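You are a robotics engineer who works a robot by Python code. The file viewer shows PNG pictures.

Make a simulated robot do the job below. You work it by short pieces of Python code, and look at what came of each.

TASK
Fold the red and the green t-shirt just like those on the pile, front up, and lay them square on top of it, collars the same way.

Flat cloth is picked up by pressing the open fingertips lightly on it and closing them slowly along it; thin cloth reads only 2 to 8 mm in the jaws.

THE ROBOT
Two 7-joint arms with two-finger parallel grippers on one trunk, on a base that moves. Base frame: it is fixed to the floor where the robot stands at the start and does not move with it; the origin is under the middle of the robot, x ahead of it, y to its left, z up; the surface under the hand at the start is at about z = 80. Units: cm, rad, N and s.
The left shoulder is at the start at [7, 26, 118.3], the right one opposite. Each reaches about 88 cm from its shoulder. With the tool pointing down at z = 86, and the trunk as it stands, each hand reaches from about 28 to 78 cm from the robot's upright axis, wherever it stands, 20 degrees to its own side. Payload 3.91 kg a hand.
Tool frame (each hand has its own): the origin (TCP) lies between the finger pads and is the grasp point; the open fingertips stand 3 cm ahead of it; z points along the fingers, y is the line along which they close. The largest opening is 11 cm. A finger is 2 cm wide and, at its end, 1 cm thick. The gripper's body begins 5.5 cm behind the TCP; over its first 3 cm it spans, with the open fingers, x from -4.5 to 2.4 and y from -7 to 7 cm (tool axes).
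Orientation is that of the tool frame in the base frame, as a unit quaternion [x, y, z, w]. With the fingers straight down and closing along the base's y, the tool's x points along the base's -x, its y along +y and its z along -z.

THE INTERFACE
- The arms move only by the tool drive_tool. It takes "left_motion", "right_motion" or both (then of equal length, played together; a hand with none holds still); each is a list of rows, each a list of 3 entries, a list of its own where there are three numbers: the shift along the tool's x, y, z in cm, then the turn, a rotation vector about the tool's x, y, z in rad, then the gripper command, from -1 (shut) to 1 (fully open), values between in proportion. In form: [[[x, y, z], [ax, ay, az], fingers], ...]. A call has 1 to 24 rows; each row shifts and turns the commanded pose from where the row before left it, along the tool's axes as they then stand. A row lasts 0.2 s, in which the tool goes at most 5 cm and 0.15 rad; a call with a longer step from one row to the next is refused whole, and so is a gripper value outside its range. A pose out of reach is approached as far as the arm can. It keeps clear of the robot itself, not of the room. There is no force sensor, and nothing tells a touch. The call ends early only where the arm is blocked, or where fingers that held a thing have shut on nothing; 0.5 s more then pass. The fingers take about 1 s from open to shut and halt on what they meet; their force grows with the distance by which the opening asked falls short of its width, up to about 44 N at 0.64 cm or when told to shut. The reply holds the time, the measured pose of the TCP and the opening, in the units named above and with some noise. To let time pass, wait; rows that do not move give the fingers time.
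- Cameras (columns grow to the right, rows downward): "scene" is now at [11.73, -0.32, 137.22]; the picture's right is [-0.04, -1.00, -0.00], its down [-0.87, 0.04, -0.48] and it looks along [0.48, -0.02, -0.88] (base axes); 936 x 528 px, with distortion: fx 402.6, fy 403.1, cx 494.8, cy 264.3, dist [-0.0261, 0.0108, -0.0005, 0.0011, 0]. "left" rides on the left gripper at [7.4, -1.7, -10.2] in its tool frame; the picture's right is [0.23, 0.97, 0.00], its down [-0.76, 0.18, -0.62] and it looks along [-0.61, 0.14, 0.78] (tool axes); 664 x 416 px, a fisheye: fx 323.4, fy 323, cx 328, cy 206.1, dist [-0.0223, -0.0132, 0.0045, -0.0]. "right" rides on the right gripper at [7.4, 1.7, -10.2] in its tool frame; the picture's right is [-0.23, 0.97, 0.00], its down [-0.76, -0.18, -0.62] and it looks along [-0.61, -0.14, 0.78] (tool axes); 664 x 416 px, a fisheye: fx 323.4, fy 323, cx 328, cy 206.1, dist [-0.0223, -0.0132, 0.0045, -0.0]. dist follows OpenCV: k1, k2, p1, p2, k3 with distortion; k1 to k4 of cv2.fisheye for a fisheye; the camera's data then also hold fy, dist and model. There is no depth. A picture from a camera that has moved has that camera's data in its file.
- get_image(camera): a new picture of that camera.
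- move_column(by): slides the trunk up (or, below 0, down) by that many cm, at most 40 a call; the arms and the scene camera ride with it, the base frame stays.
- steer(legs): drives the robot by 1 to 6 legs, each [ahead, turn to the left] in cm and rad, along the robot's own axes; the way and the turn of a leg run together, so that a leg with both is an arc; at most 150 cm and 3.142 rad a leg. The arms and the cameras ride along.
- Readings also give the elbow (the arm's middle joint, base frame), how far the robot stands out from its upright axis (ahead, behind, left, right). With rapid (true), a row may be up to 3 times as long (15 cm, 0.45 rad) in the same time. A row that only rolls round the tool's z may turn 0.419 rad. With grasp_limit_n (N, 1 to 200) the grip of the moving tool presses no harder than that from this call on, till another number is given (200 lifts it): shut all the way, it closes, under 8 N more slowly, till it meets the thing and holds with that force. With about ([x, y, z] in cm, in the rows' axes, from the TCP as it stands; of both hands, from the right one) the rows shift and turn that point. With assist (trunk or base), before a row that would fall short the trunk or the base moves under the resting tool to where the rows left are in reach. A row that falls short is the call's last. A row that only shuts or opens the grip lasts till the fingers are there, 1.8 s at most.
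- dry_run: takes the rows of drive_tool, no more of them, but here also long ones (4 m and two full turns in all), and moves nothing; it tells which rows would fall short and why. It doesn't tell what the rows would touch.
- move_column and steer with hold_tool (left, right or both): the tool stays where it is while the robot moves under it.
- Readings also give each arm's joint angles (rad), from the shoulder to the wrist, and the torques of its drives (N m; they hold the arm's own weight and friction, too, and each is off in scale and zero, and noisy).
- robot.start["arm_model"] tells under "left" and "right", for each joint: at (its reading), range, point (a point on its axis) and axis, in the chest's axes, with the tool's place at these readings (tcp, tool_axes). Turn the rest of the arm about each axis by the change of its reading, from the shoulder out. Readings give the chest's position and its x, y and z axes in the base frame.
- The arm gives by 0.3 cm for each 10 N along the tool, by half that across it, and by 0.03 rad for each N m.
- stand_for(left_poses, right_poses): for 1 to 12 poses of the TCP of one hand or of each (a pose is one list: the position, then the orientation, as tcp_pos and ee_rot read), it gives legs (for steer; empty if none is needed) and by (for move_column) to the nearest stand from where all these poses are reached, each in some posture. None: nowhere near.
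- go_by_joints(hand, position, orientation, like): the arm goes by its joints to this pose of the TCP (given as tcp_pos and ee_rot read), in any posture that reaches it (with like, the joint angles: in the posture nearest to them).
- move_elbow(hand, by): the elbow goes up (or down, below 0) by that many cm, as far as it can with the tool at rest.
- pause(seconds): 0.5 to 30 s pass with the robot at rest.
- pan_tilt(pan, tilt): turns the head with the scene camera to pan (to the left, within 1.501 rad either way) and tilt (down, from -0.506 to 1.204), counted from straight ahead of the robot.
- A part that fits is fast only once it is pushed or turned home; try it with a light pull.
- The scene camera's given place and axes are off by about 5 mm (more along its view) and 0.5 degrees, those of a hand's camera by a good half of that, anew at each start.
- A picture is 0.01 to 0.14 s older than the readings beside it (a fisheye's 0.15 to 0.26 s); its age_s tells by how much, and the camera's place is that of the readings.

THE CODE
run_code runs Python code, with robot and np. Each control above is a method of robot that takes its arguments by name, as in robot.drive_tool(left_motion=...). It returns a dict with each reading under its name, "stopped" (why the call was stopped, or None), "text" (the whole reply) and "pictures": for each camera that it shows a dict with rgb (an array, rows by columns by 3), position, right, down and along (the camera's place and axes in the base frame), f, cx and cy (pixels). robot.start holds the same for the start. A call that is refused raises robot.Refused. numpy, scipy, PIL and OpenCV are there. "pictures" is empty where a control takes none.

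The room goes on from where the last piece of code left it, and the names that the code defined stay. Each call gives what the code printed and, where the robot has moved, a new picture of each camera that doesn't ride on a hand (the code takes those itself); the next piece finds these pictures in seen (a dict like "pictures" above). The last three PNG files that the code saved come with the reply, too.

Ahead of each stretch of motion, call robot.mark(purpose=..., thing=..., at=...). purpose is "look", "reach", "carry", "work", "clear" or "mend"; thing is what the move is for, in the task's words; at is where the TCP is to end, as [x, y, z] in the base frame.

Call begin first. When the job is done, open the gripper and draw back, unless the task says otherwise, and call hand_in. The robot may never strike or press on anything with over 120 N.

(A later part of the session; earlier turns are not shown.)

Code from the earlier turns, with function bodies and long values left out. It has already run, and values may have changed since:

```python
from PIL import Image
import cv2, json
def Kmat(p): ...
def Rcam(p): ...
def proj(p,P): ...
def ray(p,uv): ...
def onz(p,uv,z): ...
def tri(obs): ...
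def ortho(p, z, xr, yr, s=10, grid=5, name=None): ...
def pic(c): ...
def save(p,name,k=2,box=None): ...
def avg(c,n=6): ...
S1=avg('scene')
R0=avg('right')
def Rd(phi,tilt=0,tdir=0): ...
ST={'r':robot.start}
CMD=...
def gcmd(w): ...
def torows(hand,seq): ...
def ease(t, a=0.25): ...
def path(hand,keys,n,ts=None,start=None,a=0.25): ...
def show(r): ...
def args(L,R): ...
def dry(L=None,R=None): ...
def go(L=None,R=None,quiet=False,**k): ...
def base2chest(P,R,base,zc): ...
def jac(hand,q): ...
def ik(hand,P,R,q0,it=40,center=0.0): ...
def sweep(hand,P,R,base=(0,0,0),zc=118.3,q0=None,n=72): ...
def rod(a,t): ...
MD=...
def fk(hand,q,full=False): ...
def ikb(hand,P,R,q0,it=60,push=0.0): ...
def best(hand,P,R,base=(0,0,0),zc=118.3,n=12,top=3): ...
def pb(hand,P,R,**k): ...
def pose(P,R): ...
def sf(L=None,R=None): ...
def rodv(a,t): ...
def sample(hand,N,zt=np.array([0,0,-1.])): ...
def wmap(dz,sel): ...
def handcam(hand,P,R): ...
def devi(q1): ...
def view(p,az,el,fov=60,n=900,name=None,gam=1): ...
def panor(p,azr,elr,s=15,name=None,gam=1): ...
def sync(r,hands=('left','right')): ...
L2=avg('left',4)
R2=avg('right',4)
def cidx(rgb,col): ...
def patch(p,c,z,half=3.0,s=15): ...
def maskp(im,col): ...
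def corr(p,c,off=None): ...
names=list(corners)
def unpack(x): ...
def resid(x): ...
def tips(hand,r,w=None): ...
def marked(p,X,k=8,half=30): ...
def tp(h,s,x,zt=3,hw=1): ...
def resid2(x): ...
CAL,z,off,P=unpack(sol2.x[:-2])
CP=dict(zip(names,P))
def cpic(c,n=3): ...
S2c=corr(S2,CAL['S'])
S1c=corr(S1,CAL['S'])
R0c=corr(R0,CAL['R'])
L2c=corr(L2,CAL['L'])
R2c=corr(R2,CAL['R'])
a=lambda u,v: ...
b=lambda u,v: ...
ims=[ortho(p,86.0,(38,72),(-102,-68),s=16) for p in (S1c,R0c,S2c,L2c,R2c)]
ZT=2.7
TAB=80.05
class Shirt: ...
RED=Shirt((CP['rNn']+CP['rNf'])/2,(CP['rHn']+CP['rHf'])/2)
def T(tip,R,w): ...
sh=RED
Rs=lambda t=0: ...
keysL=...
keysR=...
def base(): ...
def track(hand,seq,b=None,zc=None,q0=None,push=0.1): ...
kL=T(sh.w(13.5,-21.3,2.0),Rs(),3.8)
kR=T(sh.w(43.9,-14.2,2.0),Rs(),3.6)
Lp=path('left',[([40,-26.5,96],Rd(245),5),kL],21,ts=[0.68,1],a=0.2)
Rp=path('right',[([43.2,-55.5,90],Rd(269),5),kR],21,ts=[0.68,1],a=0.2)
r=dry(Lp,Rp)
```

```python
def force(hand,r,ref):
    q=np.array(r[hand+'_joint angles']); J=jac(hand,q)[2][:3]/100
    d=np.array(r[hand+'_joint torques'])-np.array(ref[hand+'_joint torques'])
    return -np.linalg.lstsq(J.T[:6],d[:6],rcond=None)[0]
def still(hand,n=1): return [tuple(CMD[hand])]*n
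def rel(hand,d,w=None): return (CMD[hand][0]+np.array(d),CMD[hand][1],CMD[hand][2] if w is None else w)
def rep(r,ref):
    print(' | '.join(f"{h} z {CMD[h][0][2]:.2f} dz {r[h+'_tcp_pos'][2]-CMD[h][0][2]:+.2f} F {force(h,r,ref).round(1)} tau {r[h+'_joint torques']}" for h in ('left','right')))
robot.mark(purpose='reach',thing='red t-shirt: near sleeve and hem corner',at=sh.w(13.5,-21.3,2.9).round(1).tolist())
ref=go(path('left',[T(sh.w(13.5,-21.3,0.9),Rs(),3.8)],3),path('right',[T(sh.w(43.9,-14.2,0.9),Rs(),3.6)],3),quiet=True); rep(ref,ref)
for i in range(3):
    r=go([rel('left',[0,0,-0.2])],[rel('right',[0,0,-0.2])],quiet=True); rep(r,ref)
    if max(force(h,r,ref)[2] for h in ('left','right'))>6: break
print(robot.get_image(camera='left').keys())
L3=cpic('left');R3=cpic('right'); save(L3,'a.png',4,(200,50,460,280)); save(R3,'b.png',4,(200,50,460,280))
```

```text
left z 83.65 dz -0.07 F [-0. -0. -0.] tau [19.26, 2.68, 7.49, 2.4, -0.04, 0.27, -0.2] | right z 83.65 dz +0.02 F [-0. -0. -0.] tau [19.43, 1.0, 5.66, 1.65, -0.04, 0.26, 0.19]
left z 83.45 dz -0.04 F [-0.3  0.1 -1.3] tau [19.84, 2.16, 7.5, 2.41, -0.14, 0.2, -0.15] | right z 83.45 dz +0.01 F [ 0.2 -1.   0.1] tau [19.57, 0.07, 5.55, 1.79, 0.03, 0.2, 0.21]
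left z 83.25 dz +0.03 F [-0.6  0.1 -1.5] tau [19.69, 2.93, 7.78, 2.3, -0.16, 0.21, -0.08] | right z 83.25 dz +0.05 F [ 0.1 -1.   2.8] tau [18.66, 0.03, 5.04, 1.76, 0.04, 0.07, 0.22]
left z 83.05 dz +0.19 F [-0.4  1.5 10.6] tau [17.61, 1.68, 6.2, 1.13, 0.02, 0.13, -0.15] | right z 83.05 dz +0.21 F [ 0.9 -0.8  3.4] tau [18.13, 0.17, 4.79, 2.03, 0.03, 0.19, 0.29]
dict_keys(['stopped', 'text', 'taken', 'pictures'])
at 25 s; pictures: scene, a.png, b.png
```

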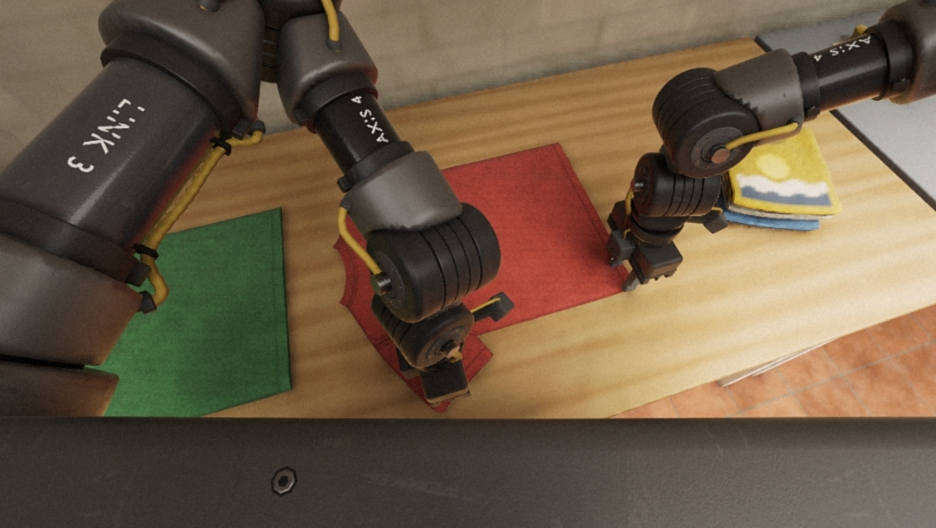

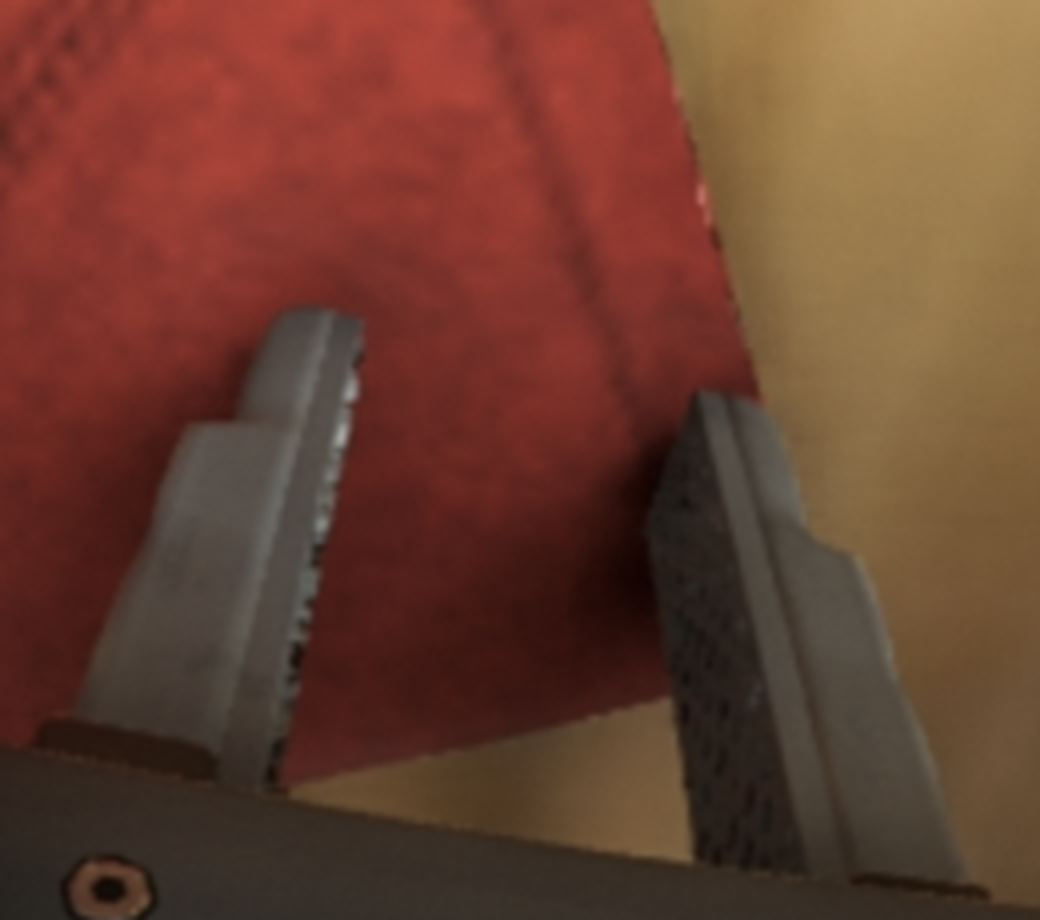

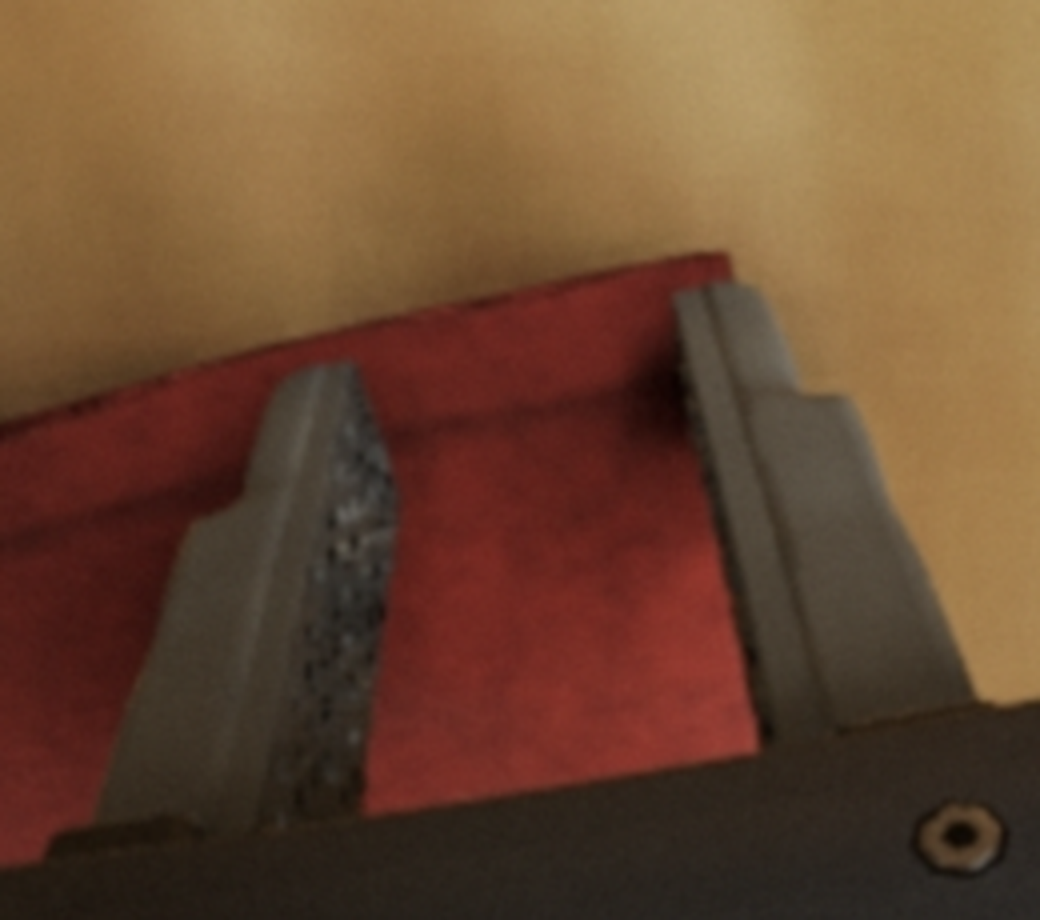

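```python
ZC=83.27
def pinch(hand,shift,n=8,dz=0.0):
    p,R,w=CMD[hand]; out=[]
    for i in range(1,n+1):
        s=i/n; out.append((p+np.array(shift)*min(1,s*1.1)+[0,0,dz*s],R,w*(1-s)))
    return out+[out[-1]]
v3=np.r_[sh.v,0];u3=np.r_[sh.u,0]
robot.mark(purpose='reach',thing='red t-shirt: pinch near sleeve and hem corner',at=(CMD['left'][0]+1.6*v3).round(1).tolist())
r=go(pinch('left',1.6*v3,dz=0.05),pinch('right',1.4*v3,dz=0.05))
L3=cpic('left');R3=cpic('right'); save(L3,'a.png',3,(150,0,520,280)); save(R3,'b.png',3,(150,0,520,280))
```

```text
left [35.26, -23.4, 83.26] err [-0.11 -0.07  0.16] [-0.001 -0.004 -0.002] w 0.33 q [1.716, -0.129, -2.161, 2.386, -1.03, -0.321, -0.461] tau [19.58, 2.39, 6.16, 1.48, -0.53, 0.17, -0.15] elb [54.0, -16.3, 122.0]
right [44.1, -53.2, 83.27] err [-0.1   0.02  0.17] [-0.004 -0.007 -0.003] w 0.48 q [1.716, 0.44, -2.152, 2.08, -1.051, -0.133, 1.272] tau [18.69, 0.48, 4.99, 1.26, 0.04, 0.1, 0.22] elb [38.6, -72.5, 121.8]
t 32.2 stopped None base [7.13, -23.81, -0.236] chest [6.81, -24.03, 118.35] out [52.0, 28.0, 32.0, 47.0]
at 32 s; pictures: scene, a.png, b.png
```

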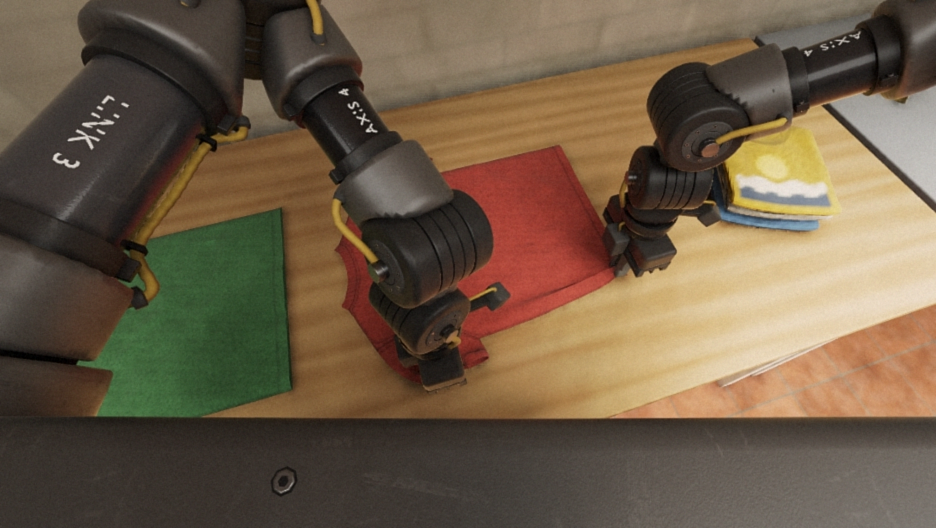

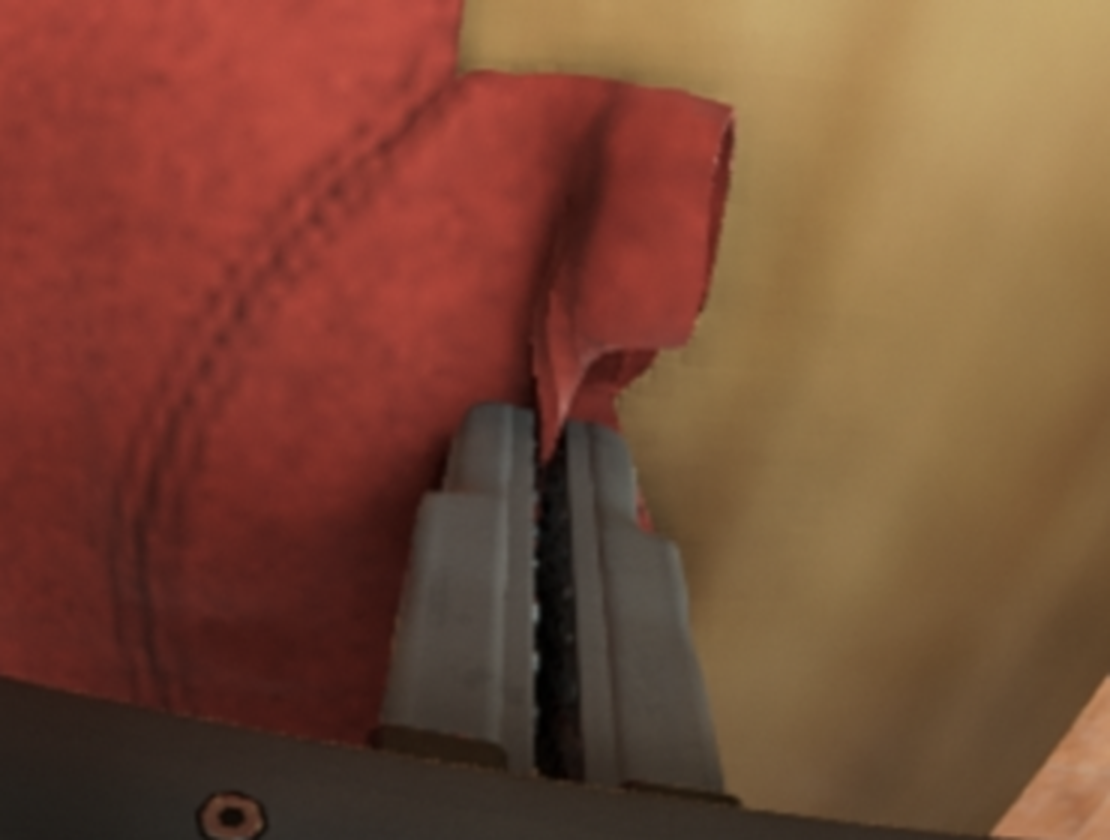

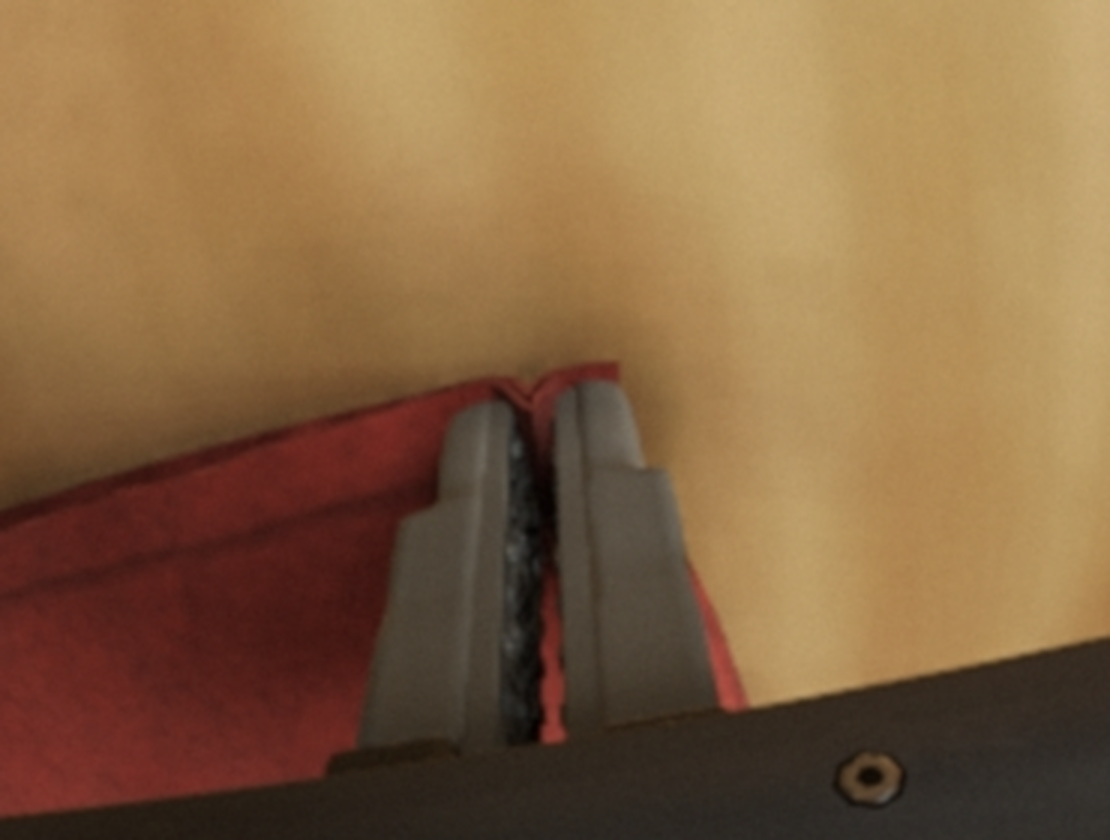

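```python
ZT=3.0;TAB=80.0
def tip(hand): return CMD[hand][0]+CMD[hand][1].apply([0,0,ZT])
def flip(hand,sh,a1,b1,h1,t1,n=18,k=0.85,t0=0):
    p0=tip(hand); a0,b0=sh.ab(p0); h0=max(p0[2]-TAB,0.3); out=[]
    for s in ease(np.arange(1,n+1)/n,0.2):
        th=np.pi*s; c=(1-np.cos(th))/2
        out.append(T(sh.w(a0+(a1-a0)*c,b0+(b1-b0)*c,h0+(h1-h0)*s+k*abs(b1-b0)/2*np.sin(th)),Rd(sh.au,t0+(t1-t0)*s,sh.av),0))
    return out
Lp=flip('left',sh,13.5,1.5,1.3,-25); Rp=flip('right',sh,43.9,-5.4,1.2,-25)
r=dry(Lp,Rp)
if 'every row' in r['text']:
    robot.mark(purpose='work',thing='red t-shirt: fold the near side in',at=Lp[-1][0].round(1).tolist())
    go(Lp,Rp)
    L3=cpic('left');R3=cpic('right'); S3=cpic('scene'); save(L3,'a.png'); save(R3,'b.png'); save(S3,'c.png',3,(300,110,720,420))
```

```text
left_motion max step 2.4 0.03
right_motion max step 0.9 0.03
every row is in reach
left [57.8, -21.93, 84.0] err [ 0.01 -0.04 -0.02] [ 0.    -0.006  0.001] w 0.3 q [1.696, 0.234, -2.211, 1.477, -0.977, 0.607, -1.587] tau [28.65, 0.44, 8.29, -0.57, -0.08, 0.65, -0.14] elb [57.5, -2.9, 121.3]
right [52.82, -52.62, 83.96] err [-0.03  0.05  0.04] [0.001 0.002 0.001] w 0.48 q [1.679, 0.086, -2.274, 1.257, -1.248, 0.639, 0.784] tau [23.82, 1.65, 4.03, -0.77, -0.58, 0.36, 0.25] elb [44.3, -60.6, 120.5]
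t 36.3 stopped None base [7.13, -23.81, -0.236] chest [6.9, -24.03, 118.41] out [65.0, 28.0, 40.0, 35.0]
at 37 s; pictures: scene, a.png, b.png, c.png
```

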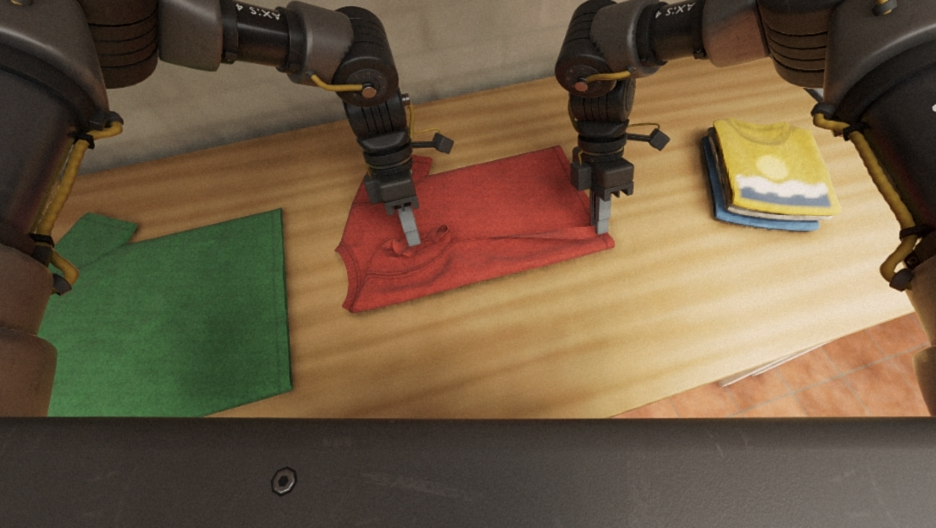

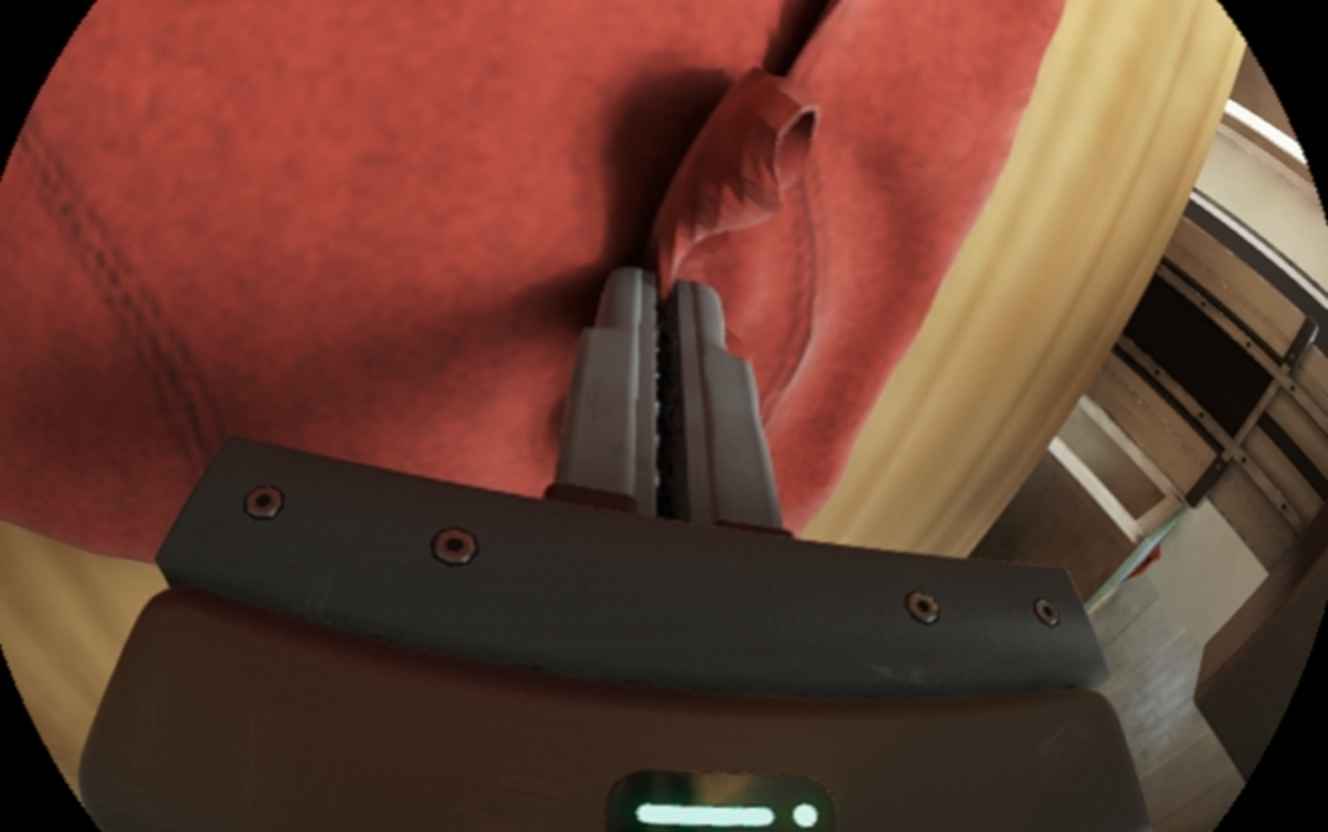

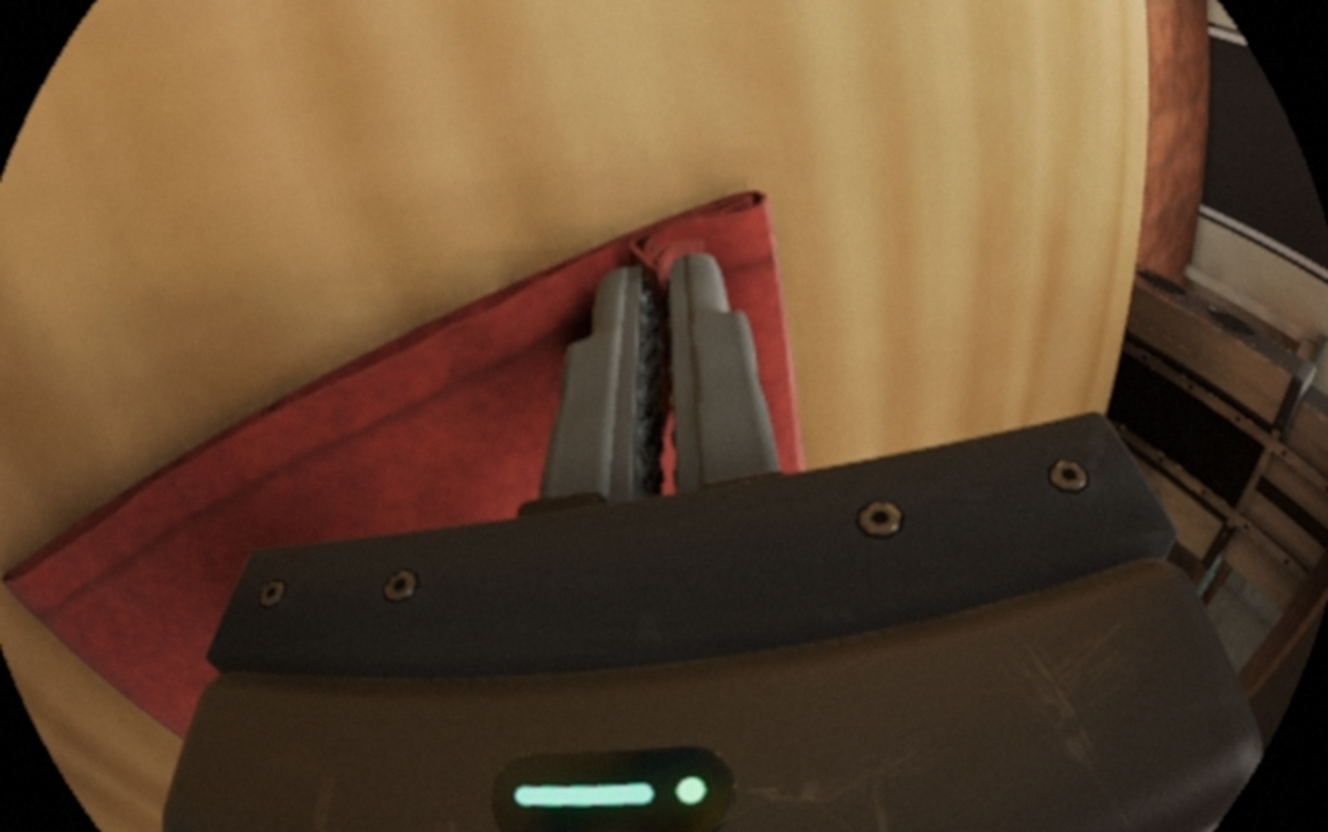

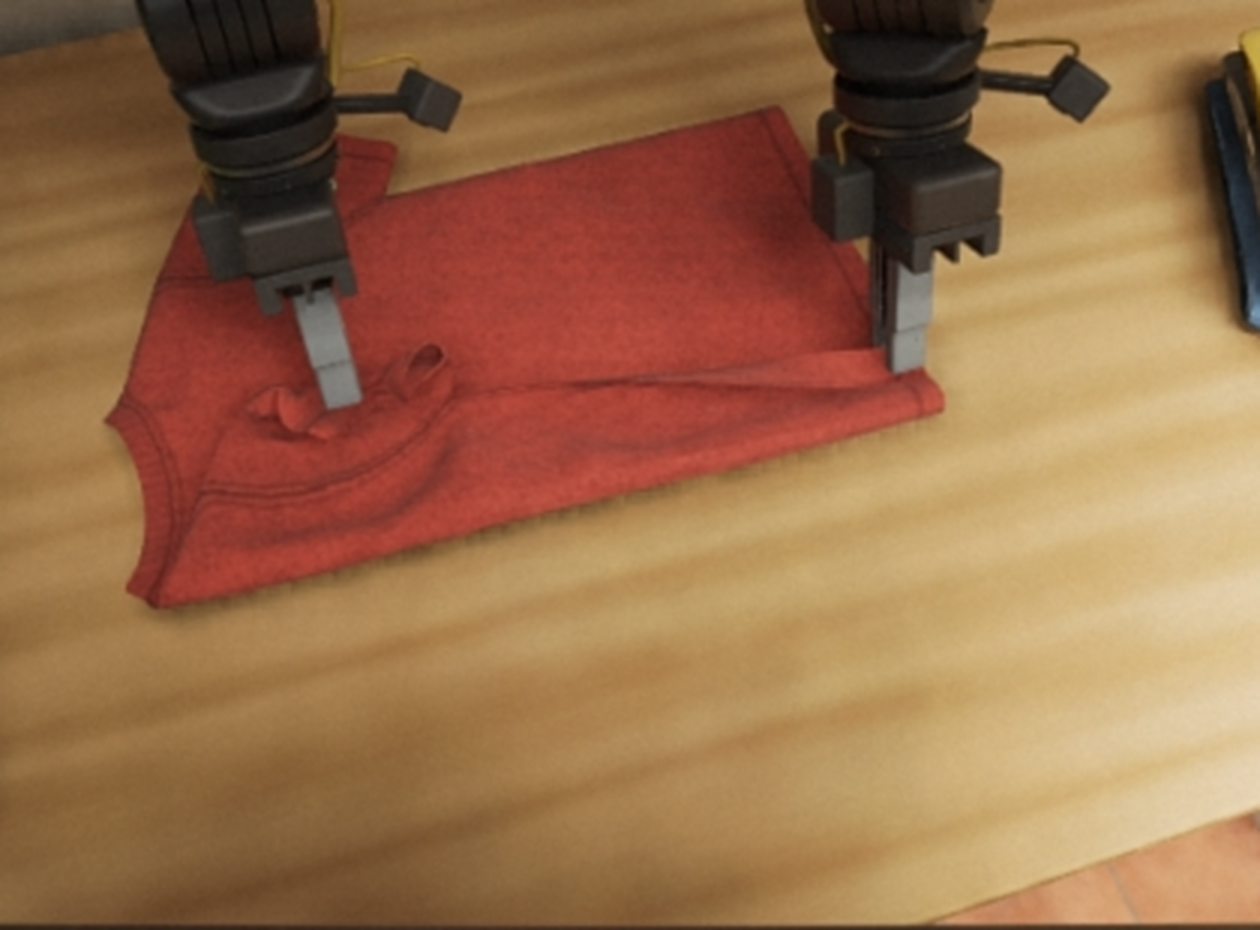

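```python
def sortho(p,sh,h=0.5,ar=(-5,52),br=(-20,30),s=22,name=None,lines=(-8.7,0,8.7)):
    A,B=np.meshgrid(np.arange(ar[0],ar[1],1/s),np.arange(br[1],br[0],-1/s))
    W=np.c_[sh.N+A.reshape(-1,1)*sh.u+B.reshape(-1,1)*sh.v,np.full(A.size,TAB+h)]
    uv=proj(p,W).astype(np.float32); im=cv2.remap(p['rgb'],uv[:,0].reshape(A.shape),uv[:,1].reshape(A.shape),cv2.INTER_CUBIC)
    im=(255*(im/255.)**0.8).astype(np.uint8); ov=im.copy()
    for a in range(int(np.ceil(ar[0]/5))*5,int(ar[1]),5):
        c=int((a-ar[0])*s); cv2.line(ov,(c,0),(c,im.shape[0]),(255,255,255)); cv2.putText(im,str(a),(c+2,12),0,.5,(0,255,255))
    for b in range(int(np.ceil(br[0]/5))*5,int(br[1]),5):
        c=int((br[1]-b)*s); cv2.line(ov,(0,c),(im.shape[1],c),(255,255,255)); cv2.putText(im,str(b),(2,c-2),0,.5,(0,255,255))
    for b in lines:
        c=int((br[1]-b)*s); cv2.line(ov,(0,c),(im.shape[1],c),(0,255,255),2)
    im=cv2.addWeighted(ov,.25,im,.75,0)
    if name: Image.fromarray(im).save(name)
    return im
sortho(S3,sh,name='a.png');
```

```text
at 37 s; pictures: a.png
```

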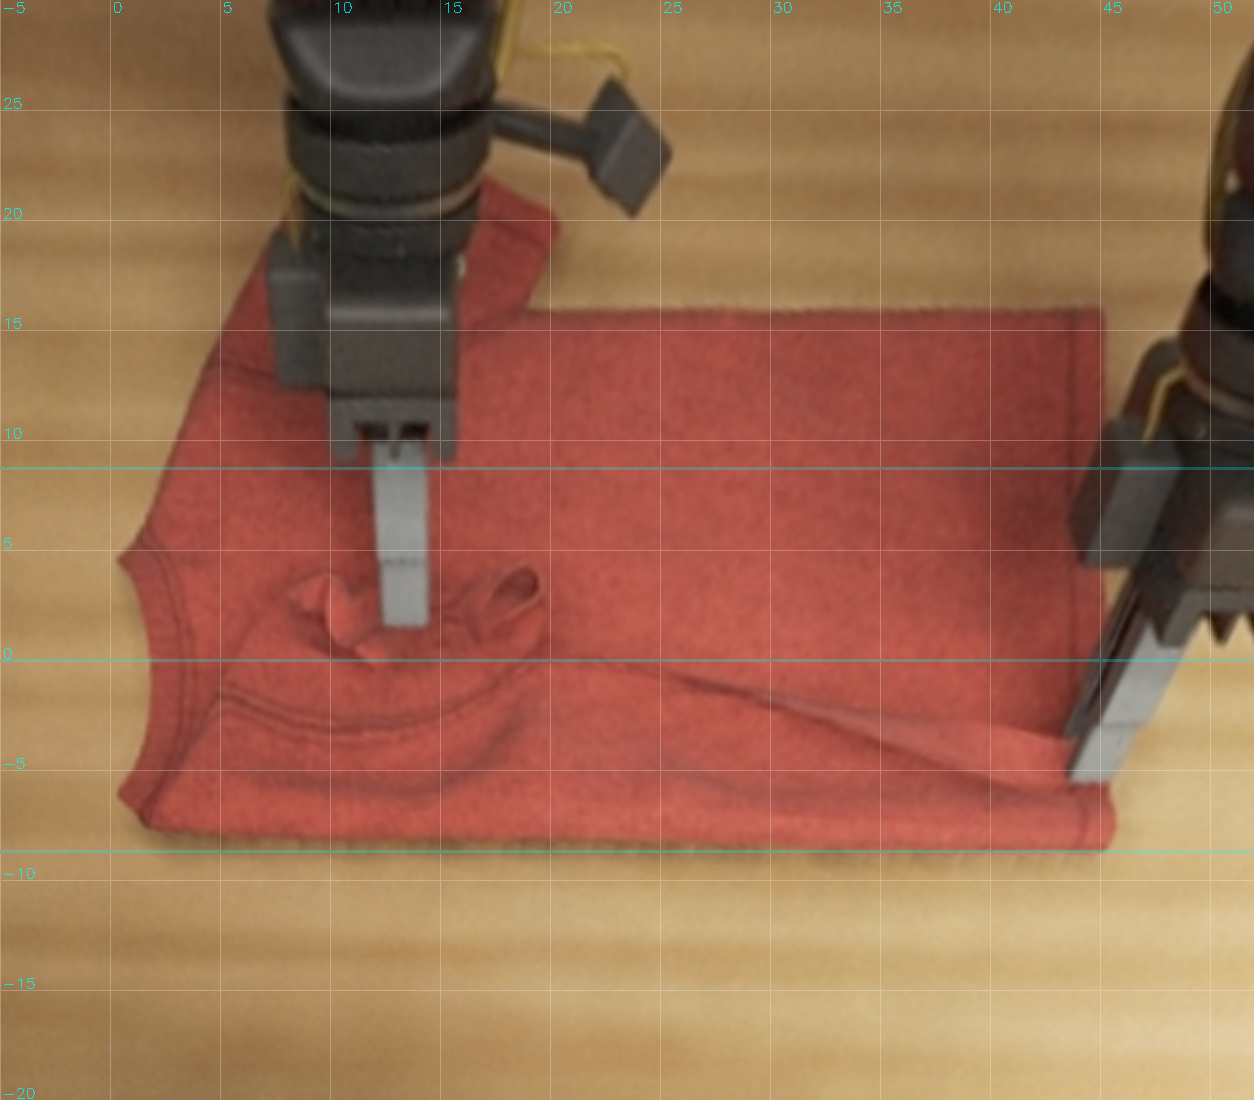

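```python
d=np.array([np.cos(np.radians(-19.5)),np.sin(np.radians(-19.5))])
PILE=Shirt(np.array([55,-84.3])+10.7*d,np.array([55,-84.3])-10.7*d)
S3=cpic('scene',8)
ims=[sortho(p,PILE,h=6.2,ar=(-4,27),br=(-14,14),s=26,lines=(0,)) for p in (S3,R0c)]
Image.fromarray(np.hstack(ims)).save('a.png'); save(S3,'b.png',7,(685,105,855,245))
```

```text
at 41 s; pictures: a.png, b.png
```

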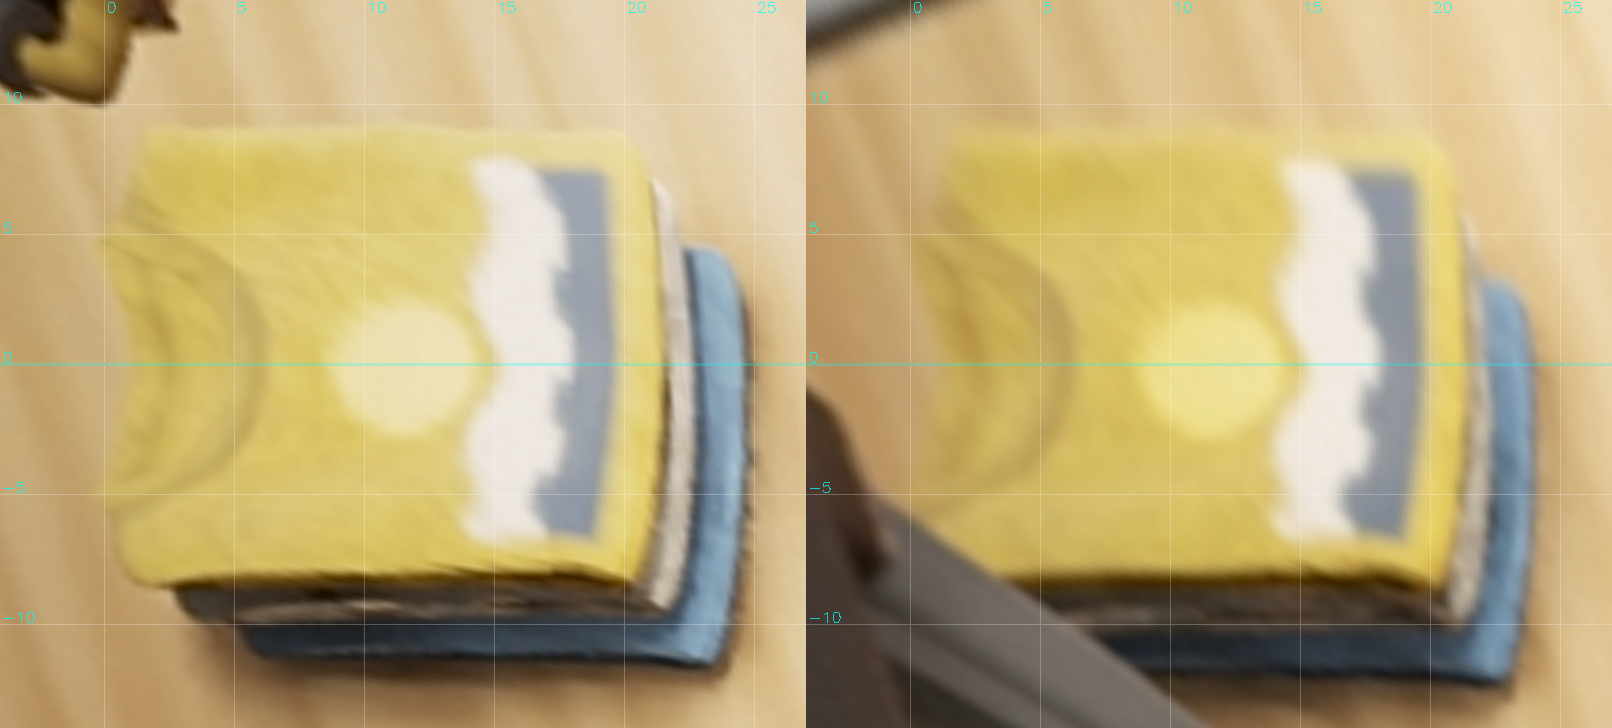

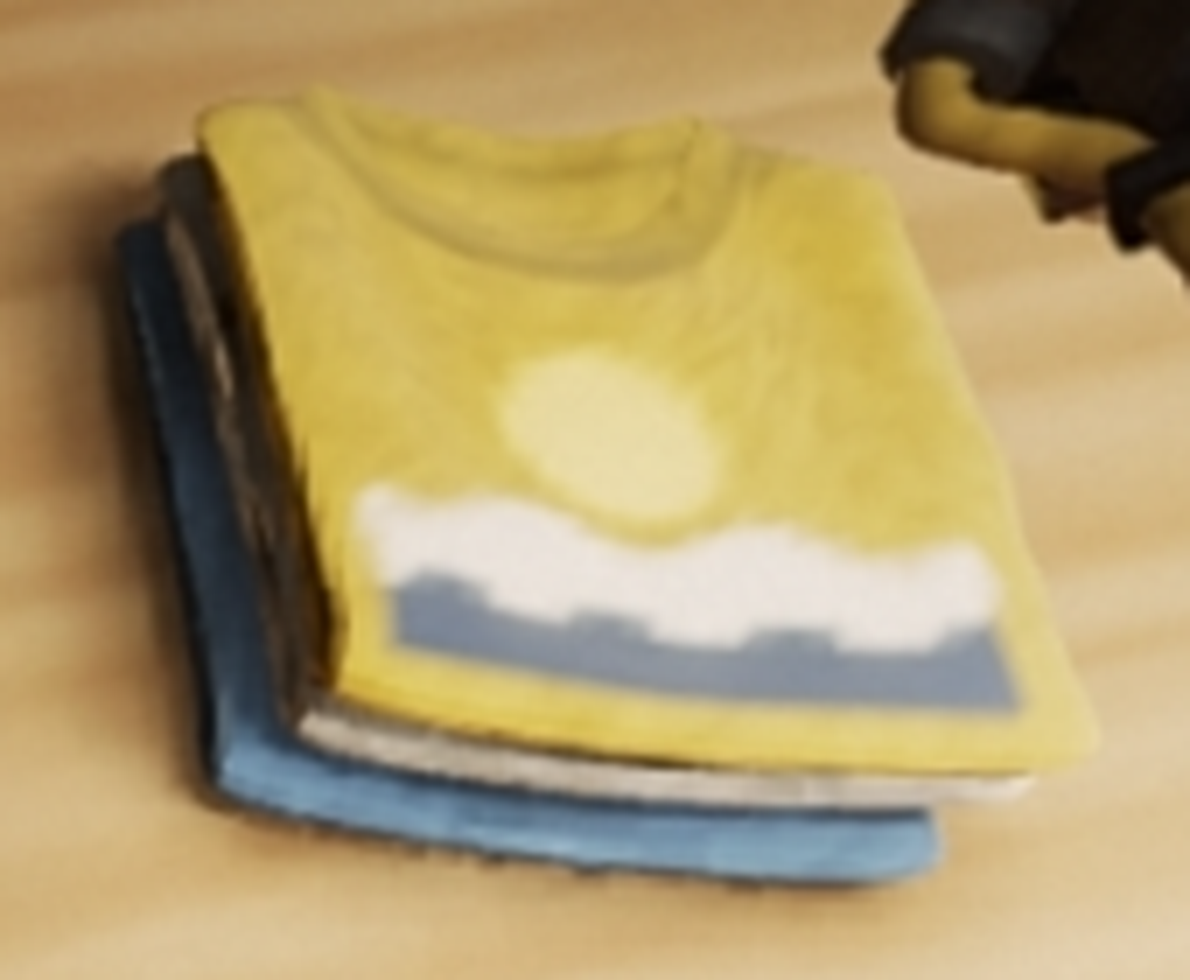

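```python
def S(a,b,h,t=0,w=0): return T(sh.w(a,b,h),Rd(sh.au,t,sh.av),w)
Lp=path('left',[S(13.5,-3.5,5.8,-18),S(13.5,-9.6,9.0,-10)],8)+path('left',[S(13.5,-4.5,5.8,-18),S(13.5,-1.0,1.3,-25)],8,start=S(13.5,-9.6,9.0,-10))
Rp=path('right',[S(43.9,-7,2.6,-18),S(43.9,-9.0,3.2,-10)],8)+path('right',[S(43.9,-7.4,2.6,-18),S(43.9,-6.3,1.2,-25)],8,start=S(43.9,-9.0,3.2,-10))
r=dry(Lp,Rp)
if 'every row' in r['text']:
    robot.mark(purpose='mend',thing='red t-shirt: set the near fold to the width of the pile',at=Lp[-1][0].round(1).tolist())
    go(Lp,Rp); S3=cpic('scene'); sortho(S3,sh,name='a.png',lines=(-9.35,-0.75,7.85))
```

```text
left_motion max step 2.4 0.046
right_motion max step 0.84 0.046
every row is in reach
left [55.24, -22.07, 83.97] err [-0.05 -0.02 -0.05] [-0.005 -0.003  0.002] w 0.3 q [1.689, 0.267, -2.162, 1.588, -0.981, 0.538, -1.517] tau [27.39, -0.64, 8.77, 0.37, 0.01, 0.47, -0.06] elb [57.6, -1.69, 120.9]
right [51.92, -52.73, 83.93] err [-0.03 -0.    0.01] [-0.    -0.006 -0.002] w 0.48 q [1.688, 0.117, -2.251, 1.323, -1.241, 0.604, 0.826] tau [23.43, 1.59, 4.62, -0.57, -0.51, 0.37, 0.3] elb [43.9, -61.8, 120.7]
t 45.5 stopped None base [7.12, -23.81, -0.236] chest [6.88, -24.03, 118.21] out [64.0, 28.0, 41.0, 36.0]
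at 46 s; pictures: scene, a.png
```

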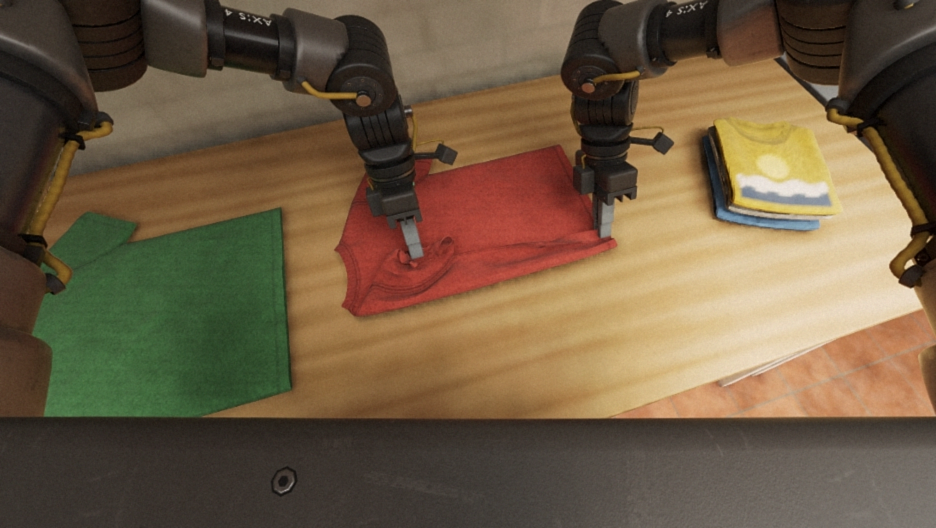

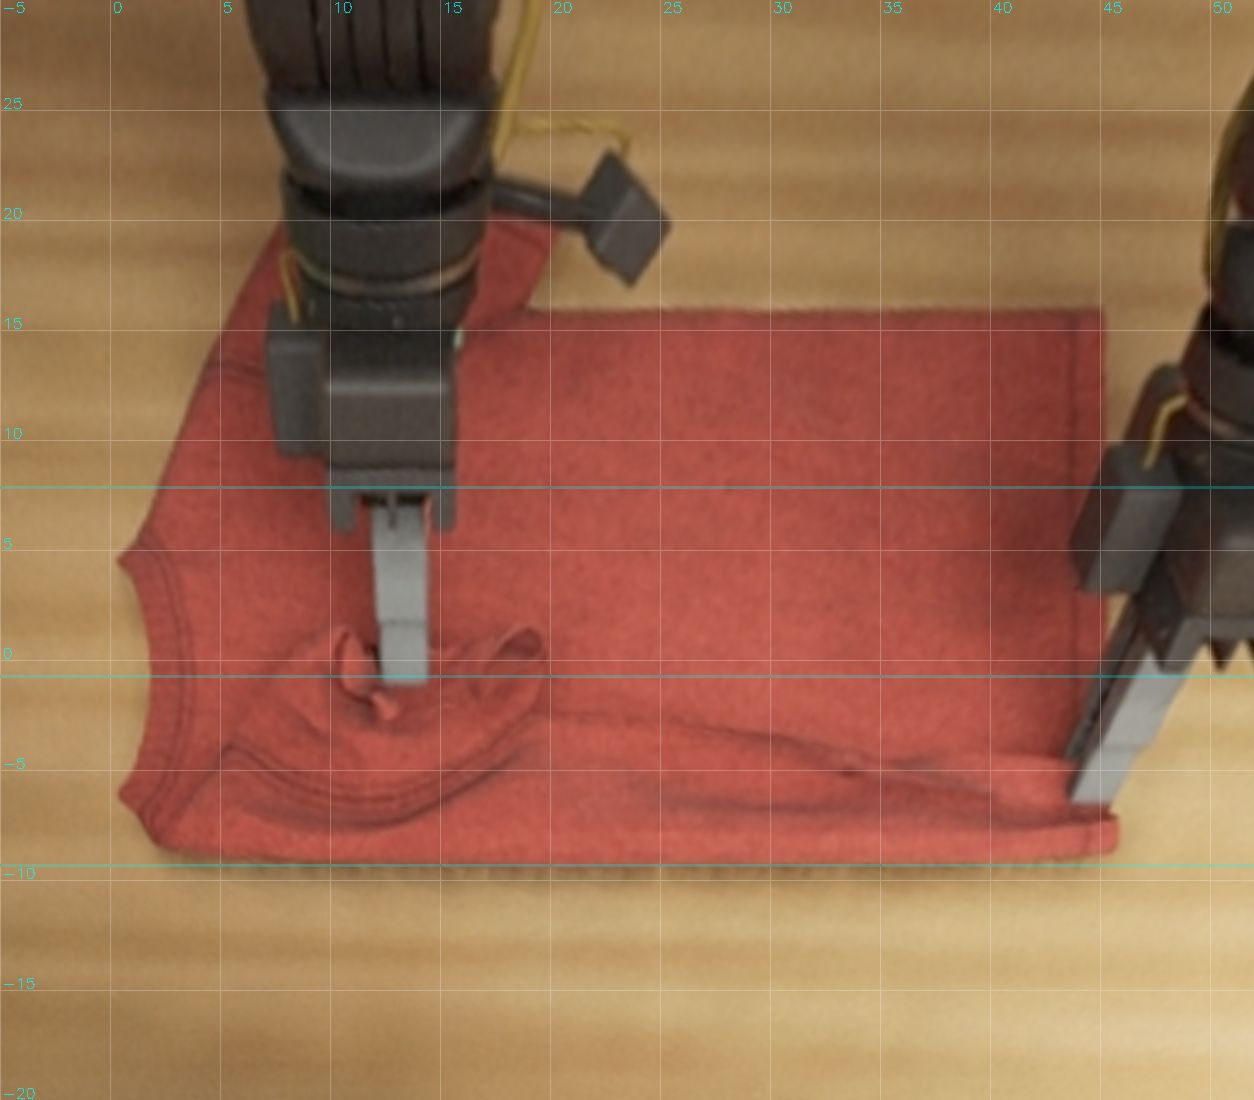

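```python
Lp=path('left',[S(13.5,1.0,1.6,-12,3.8)],6,a=0.15); Rp=path('right',[S(43.9,-4.4,1.5,-12,3.6)],6,a=0.15)
robot.mark(purpose='clear',thing='red t-shirt: let go of the near side',at=Lp[-1][0].round(1).tolist())
go(Lp,Rp); S3=cpic('scene'); L3=cpic('left');R3=cpic('right'); save(L3,'a.png'); save(R3,'b.png'); save(S3,'c.png',3,(300,110,720,420))
```

```text
left [56.69, -21.95, 84.55] err [0.04 0.01 0.02] [-0.003  0.002  0.002] w 3.85 q [1.74, 0.278, -2.155, 1.717, -0.983, 0.295, -1.419] tau [27.46, 1.01, 10.01, -0.1, 0.06, 0.26, -0.13] elb [57.4, -1.3, 122.8]
right [53.17, -52.6, 84.43] err [-0.03  0.05 -0.  ] [0.001 0.    0.001] w 3.55 q [1.719, 0.234, -2.159, 1.529, -1.141, 0.34, 0.967] tau [23.21, 1.14, 5.75, -0.07, -0.13, 0.32, 0.25] elb [42.4, -65.8, 122.0]
t 47.0 stopped None base [7.13, -23.81, -0.236] chest [6.9, -24.04, 118.21] out [61.0, 28.0, 41.0, 40.0]
at 47 s; pictures: scene, a.png, b.png, c.png
```

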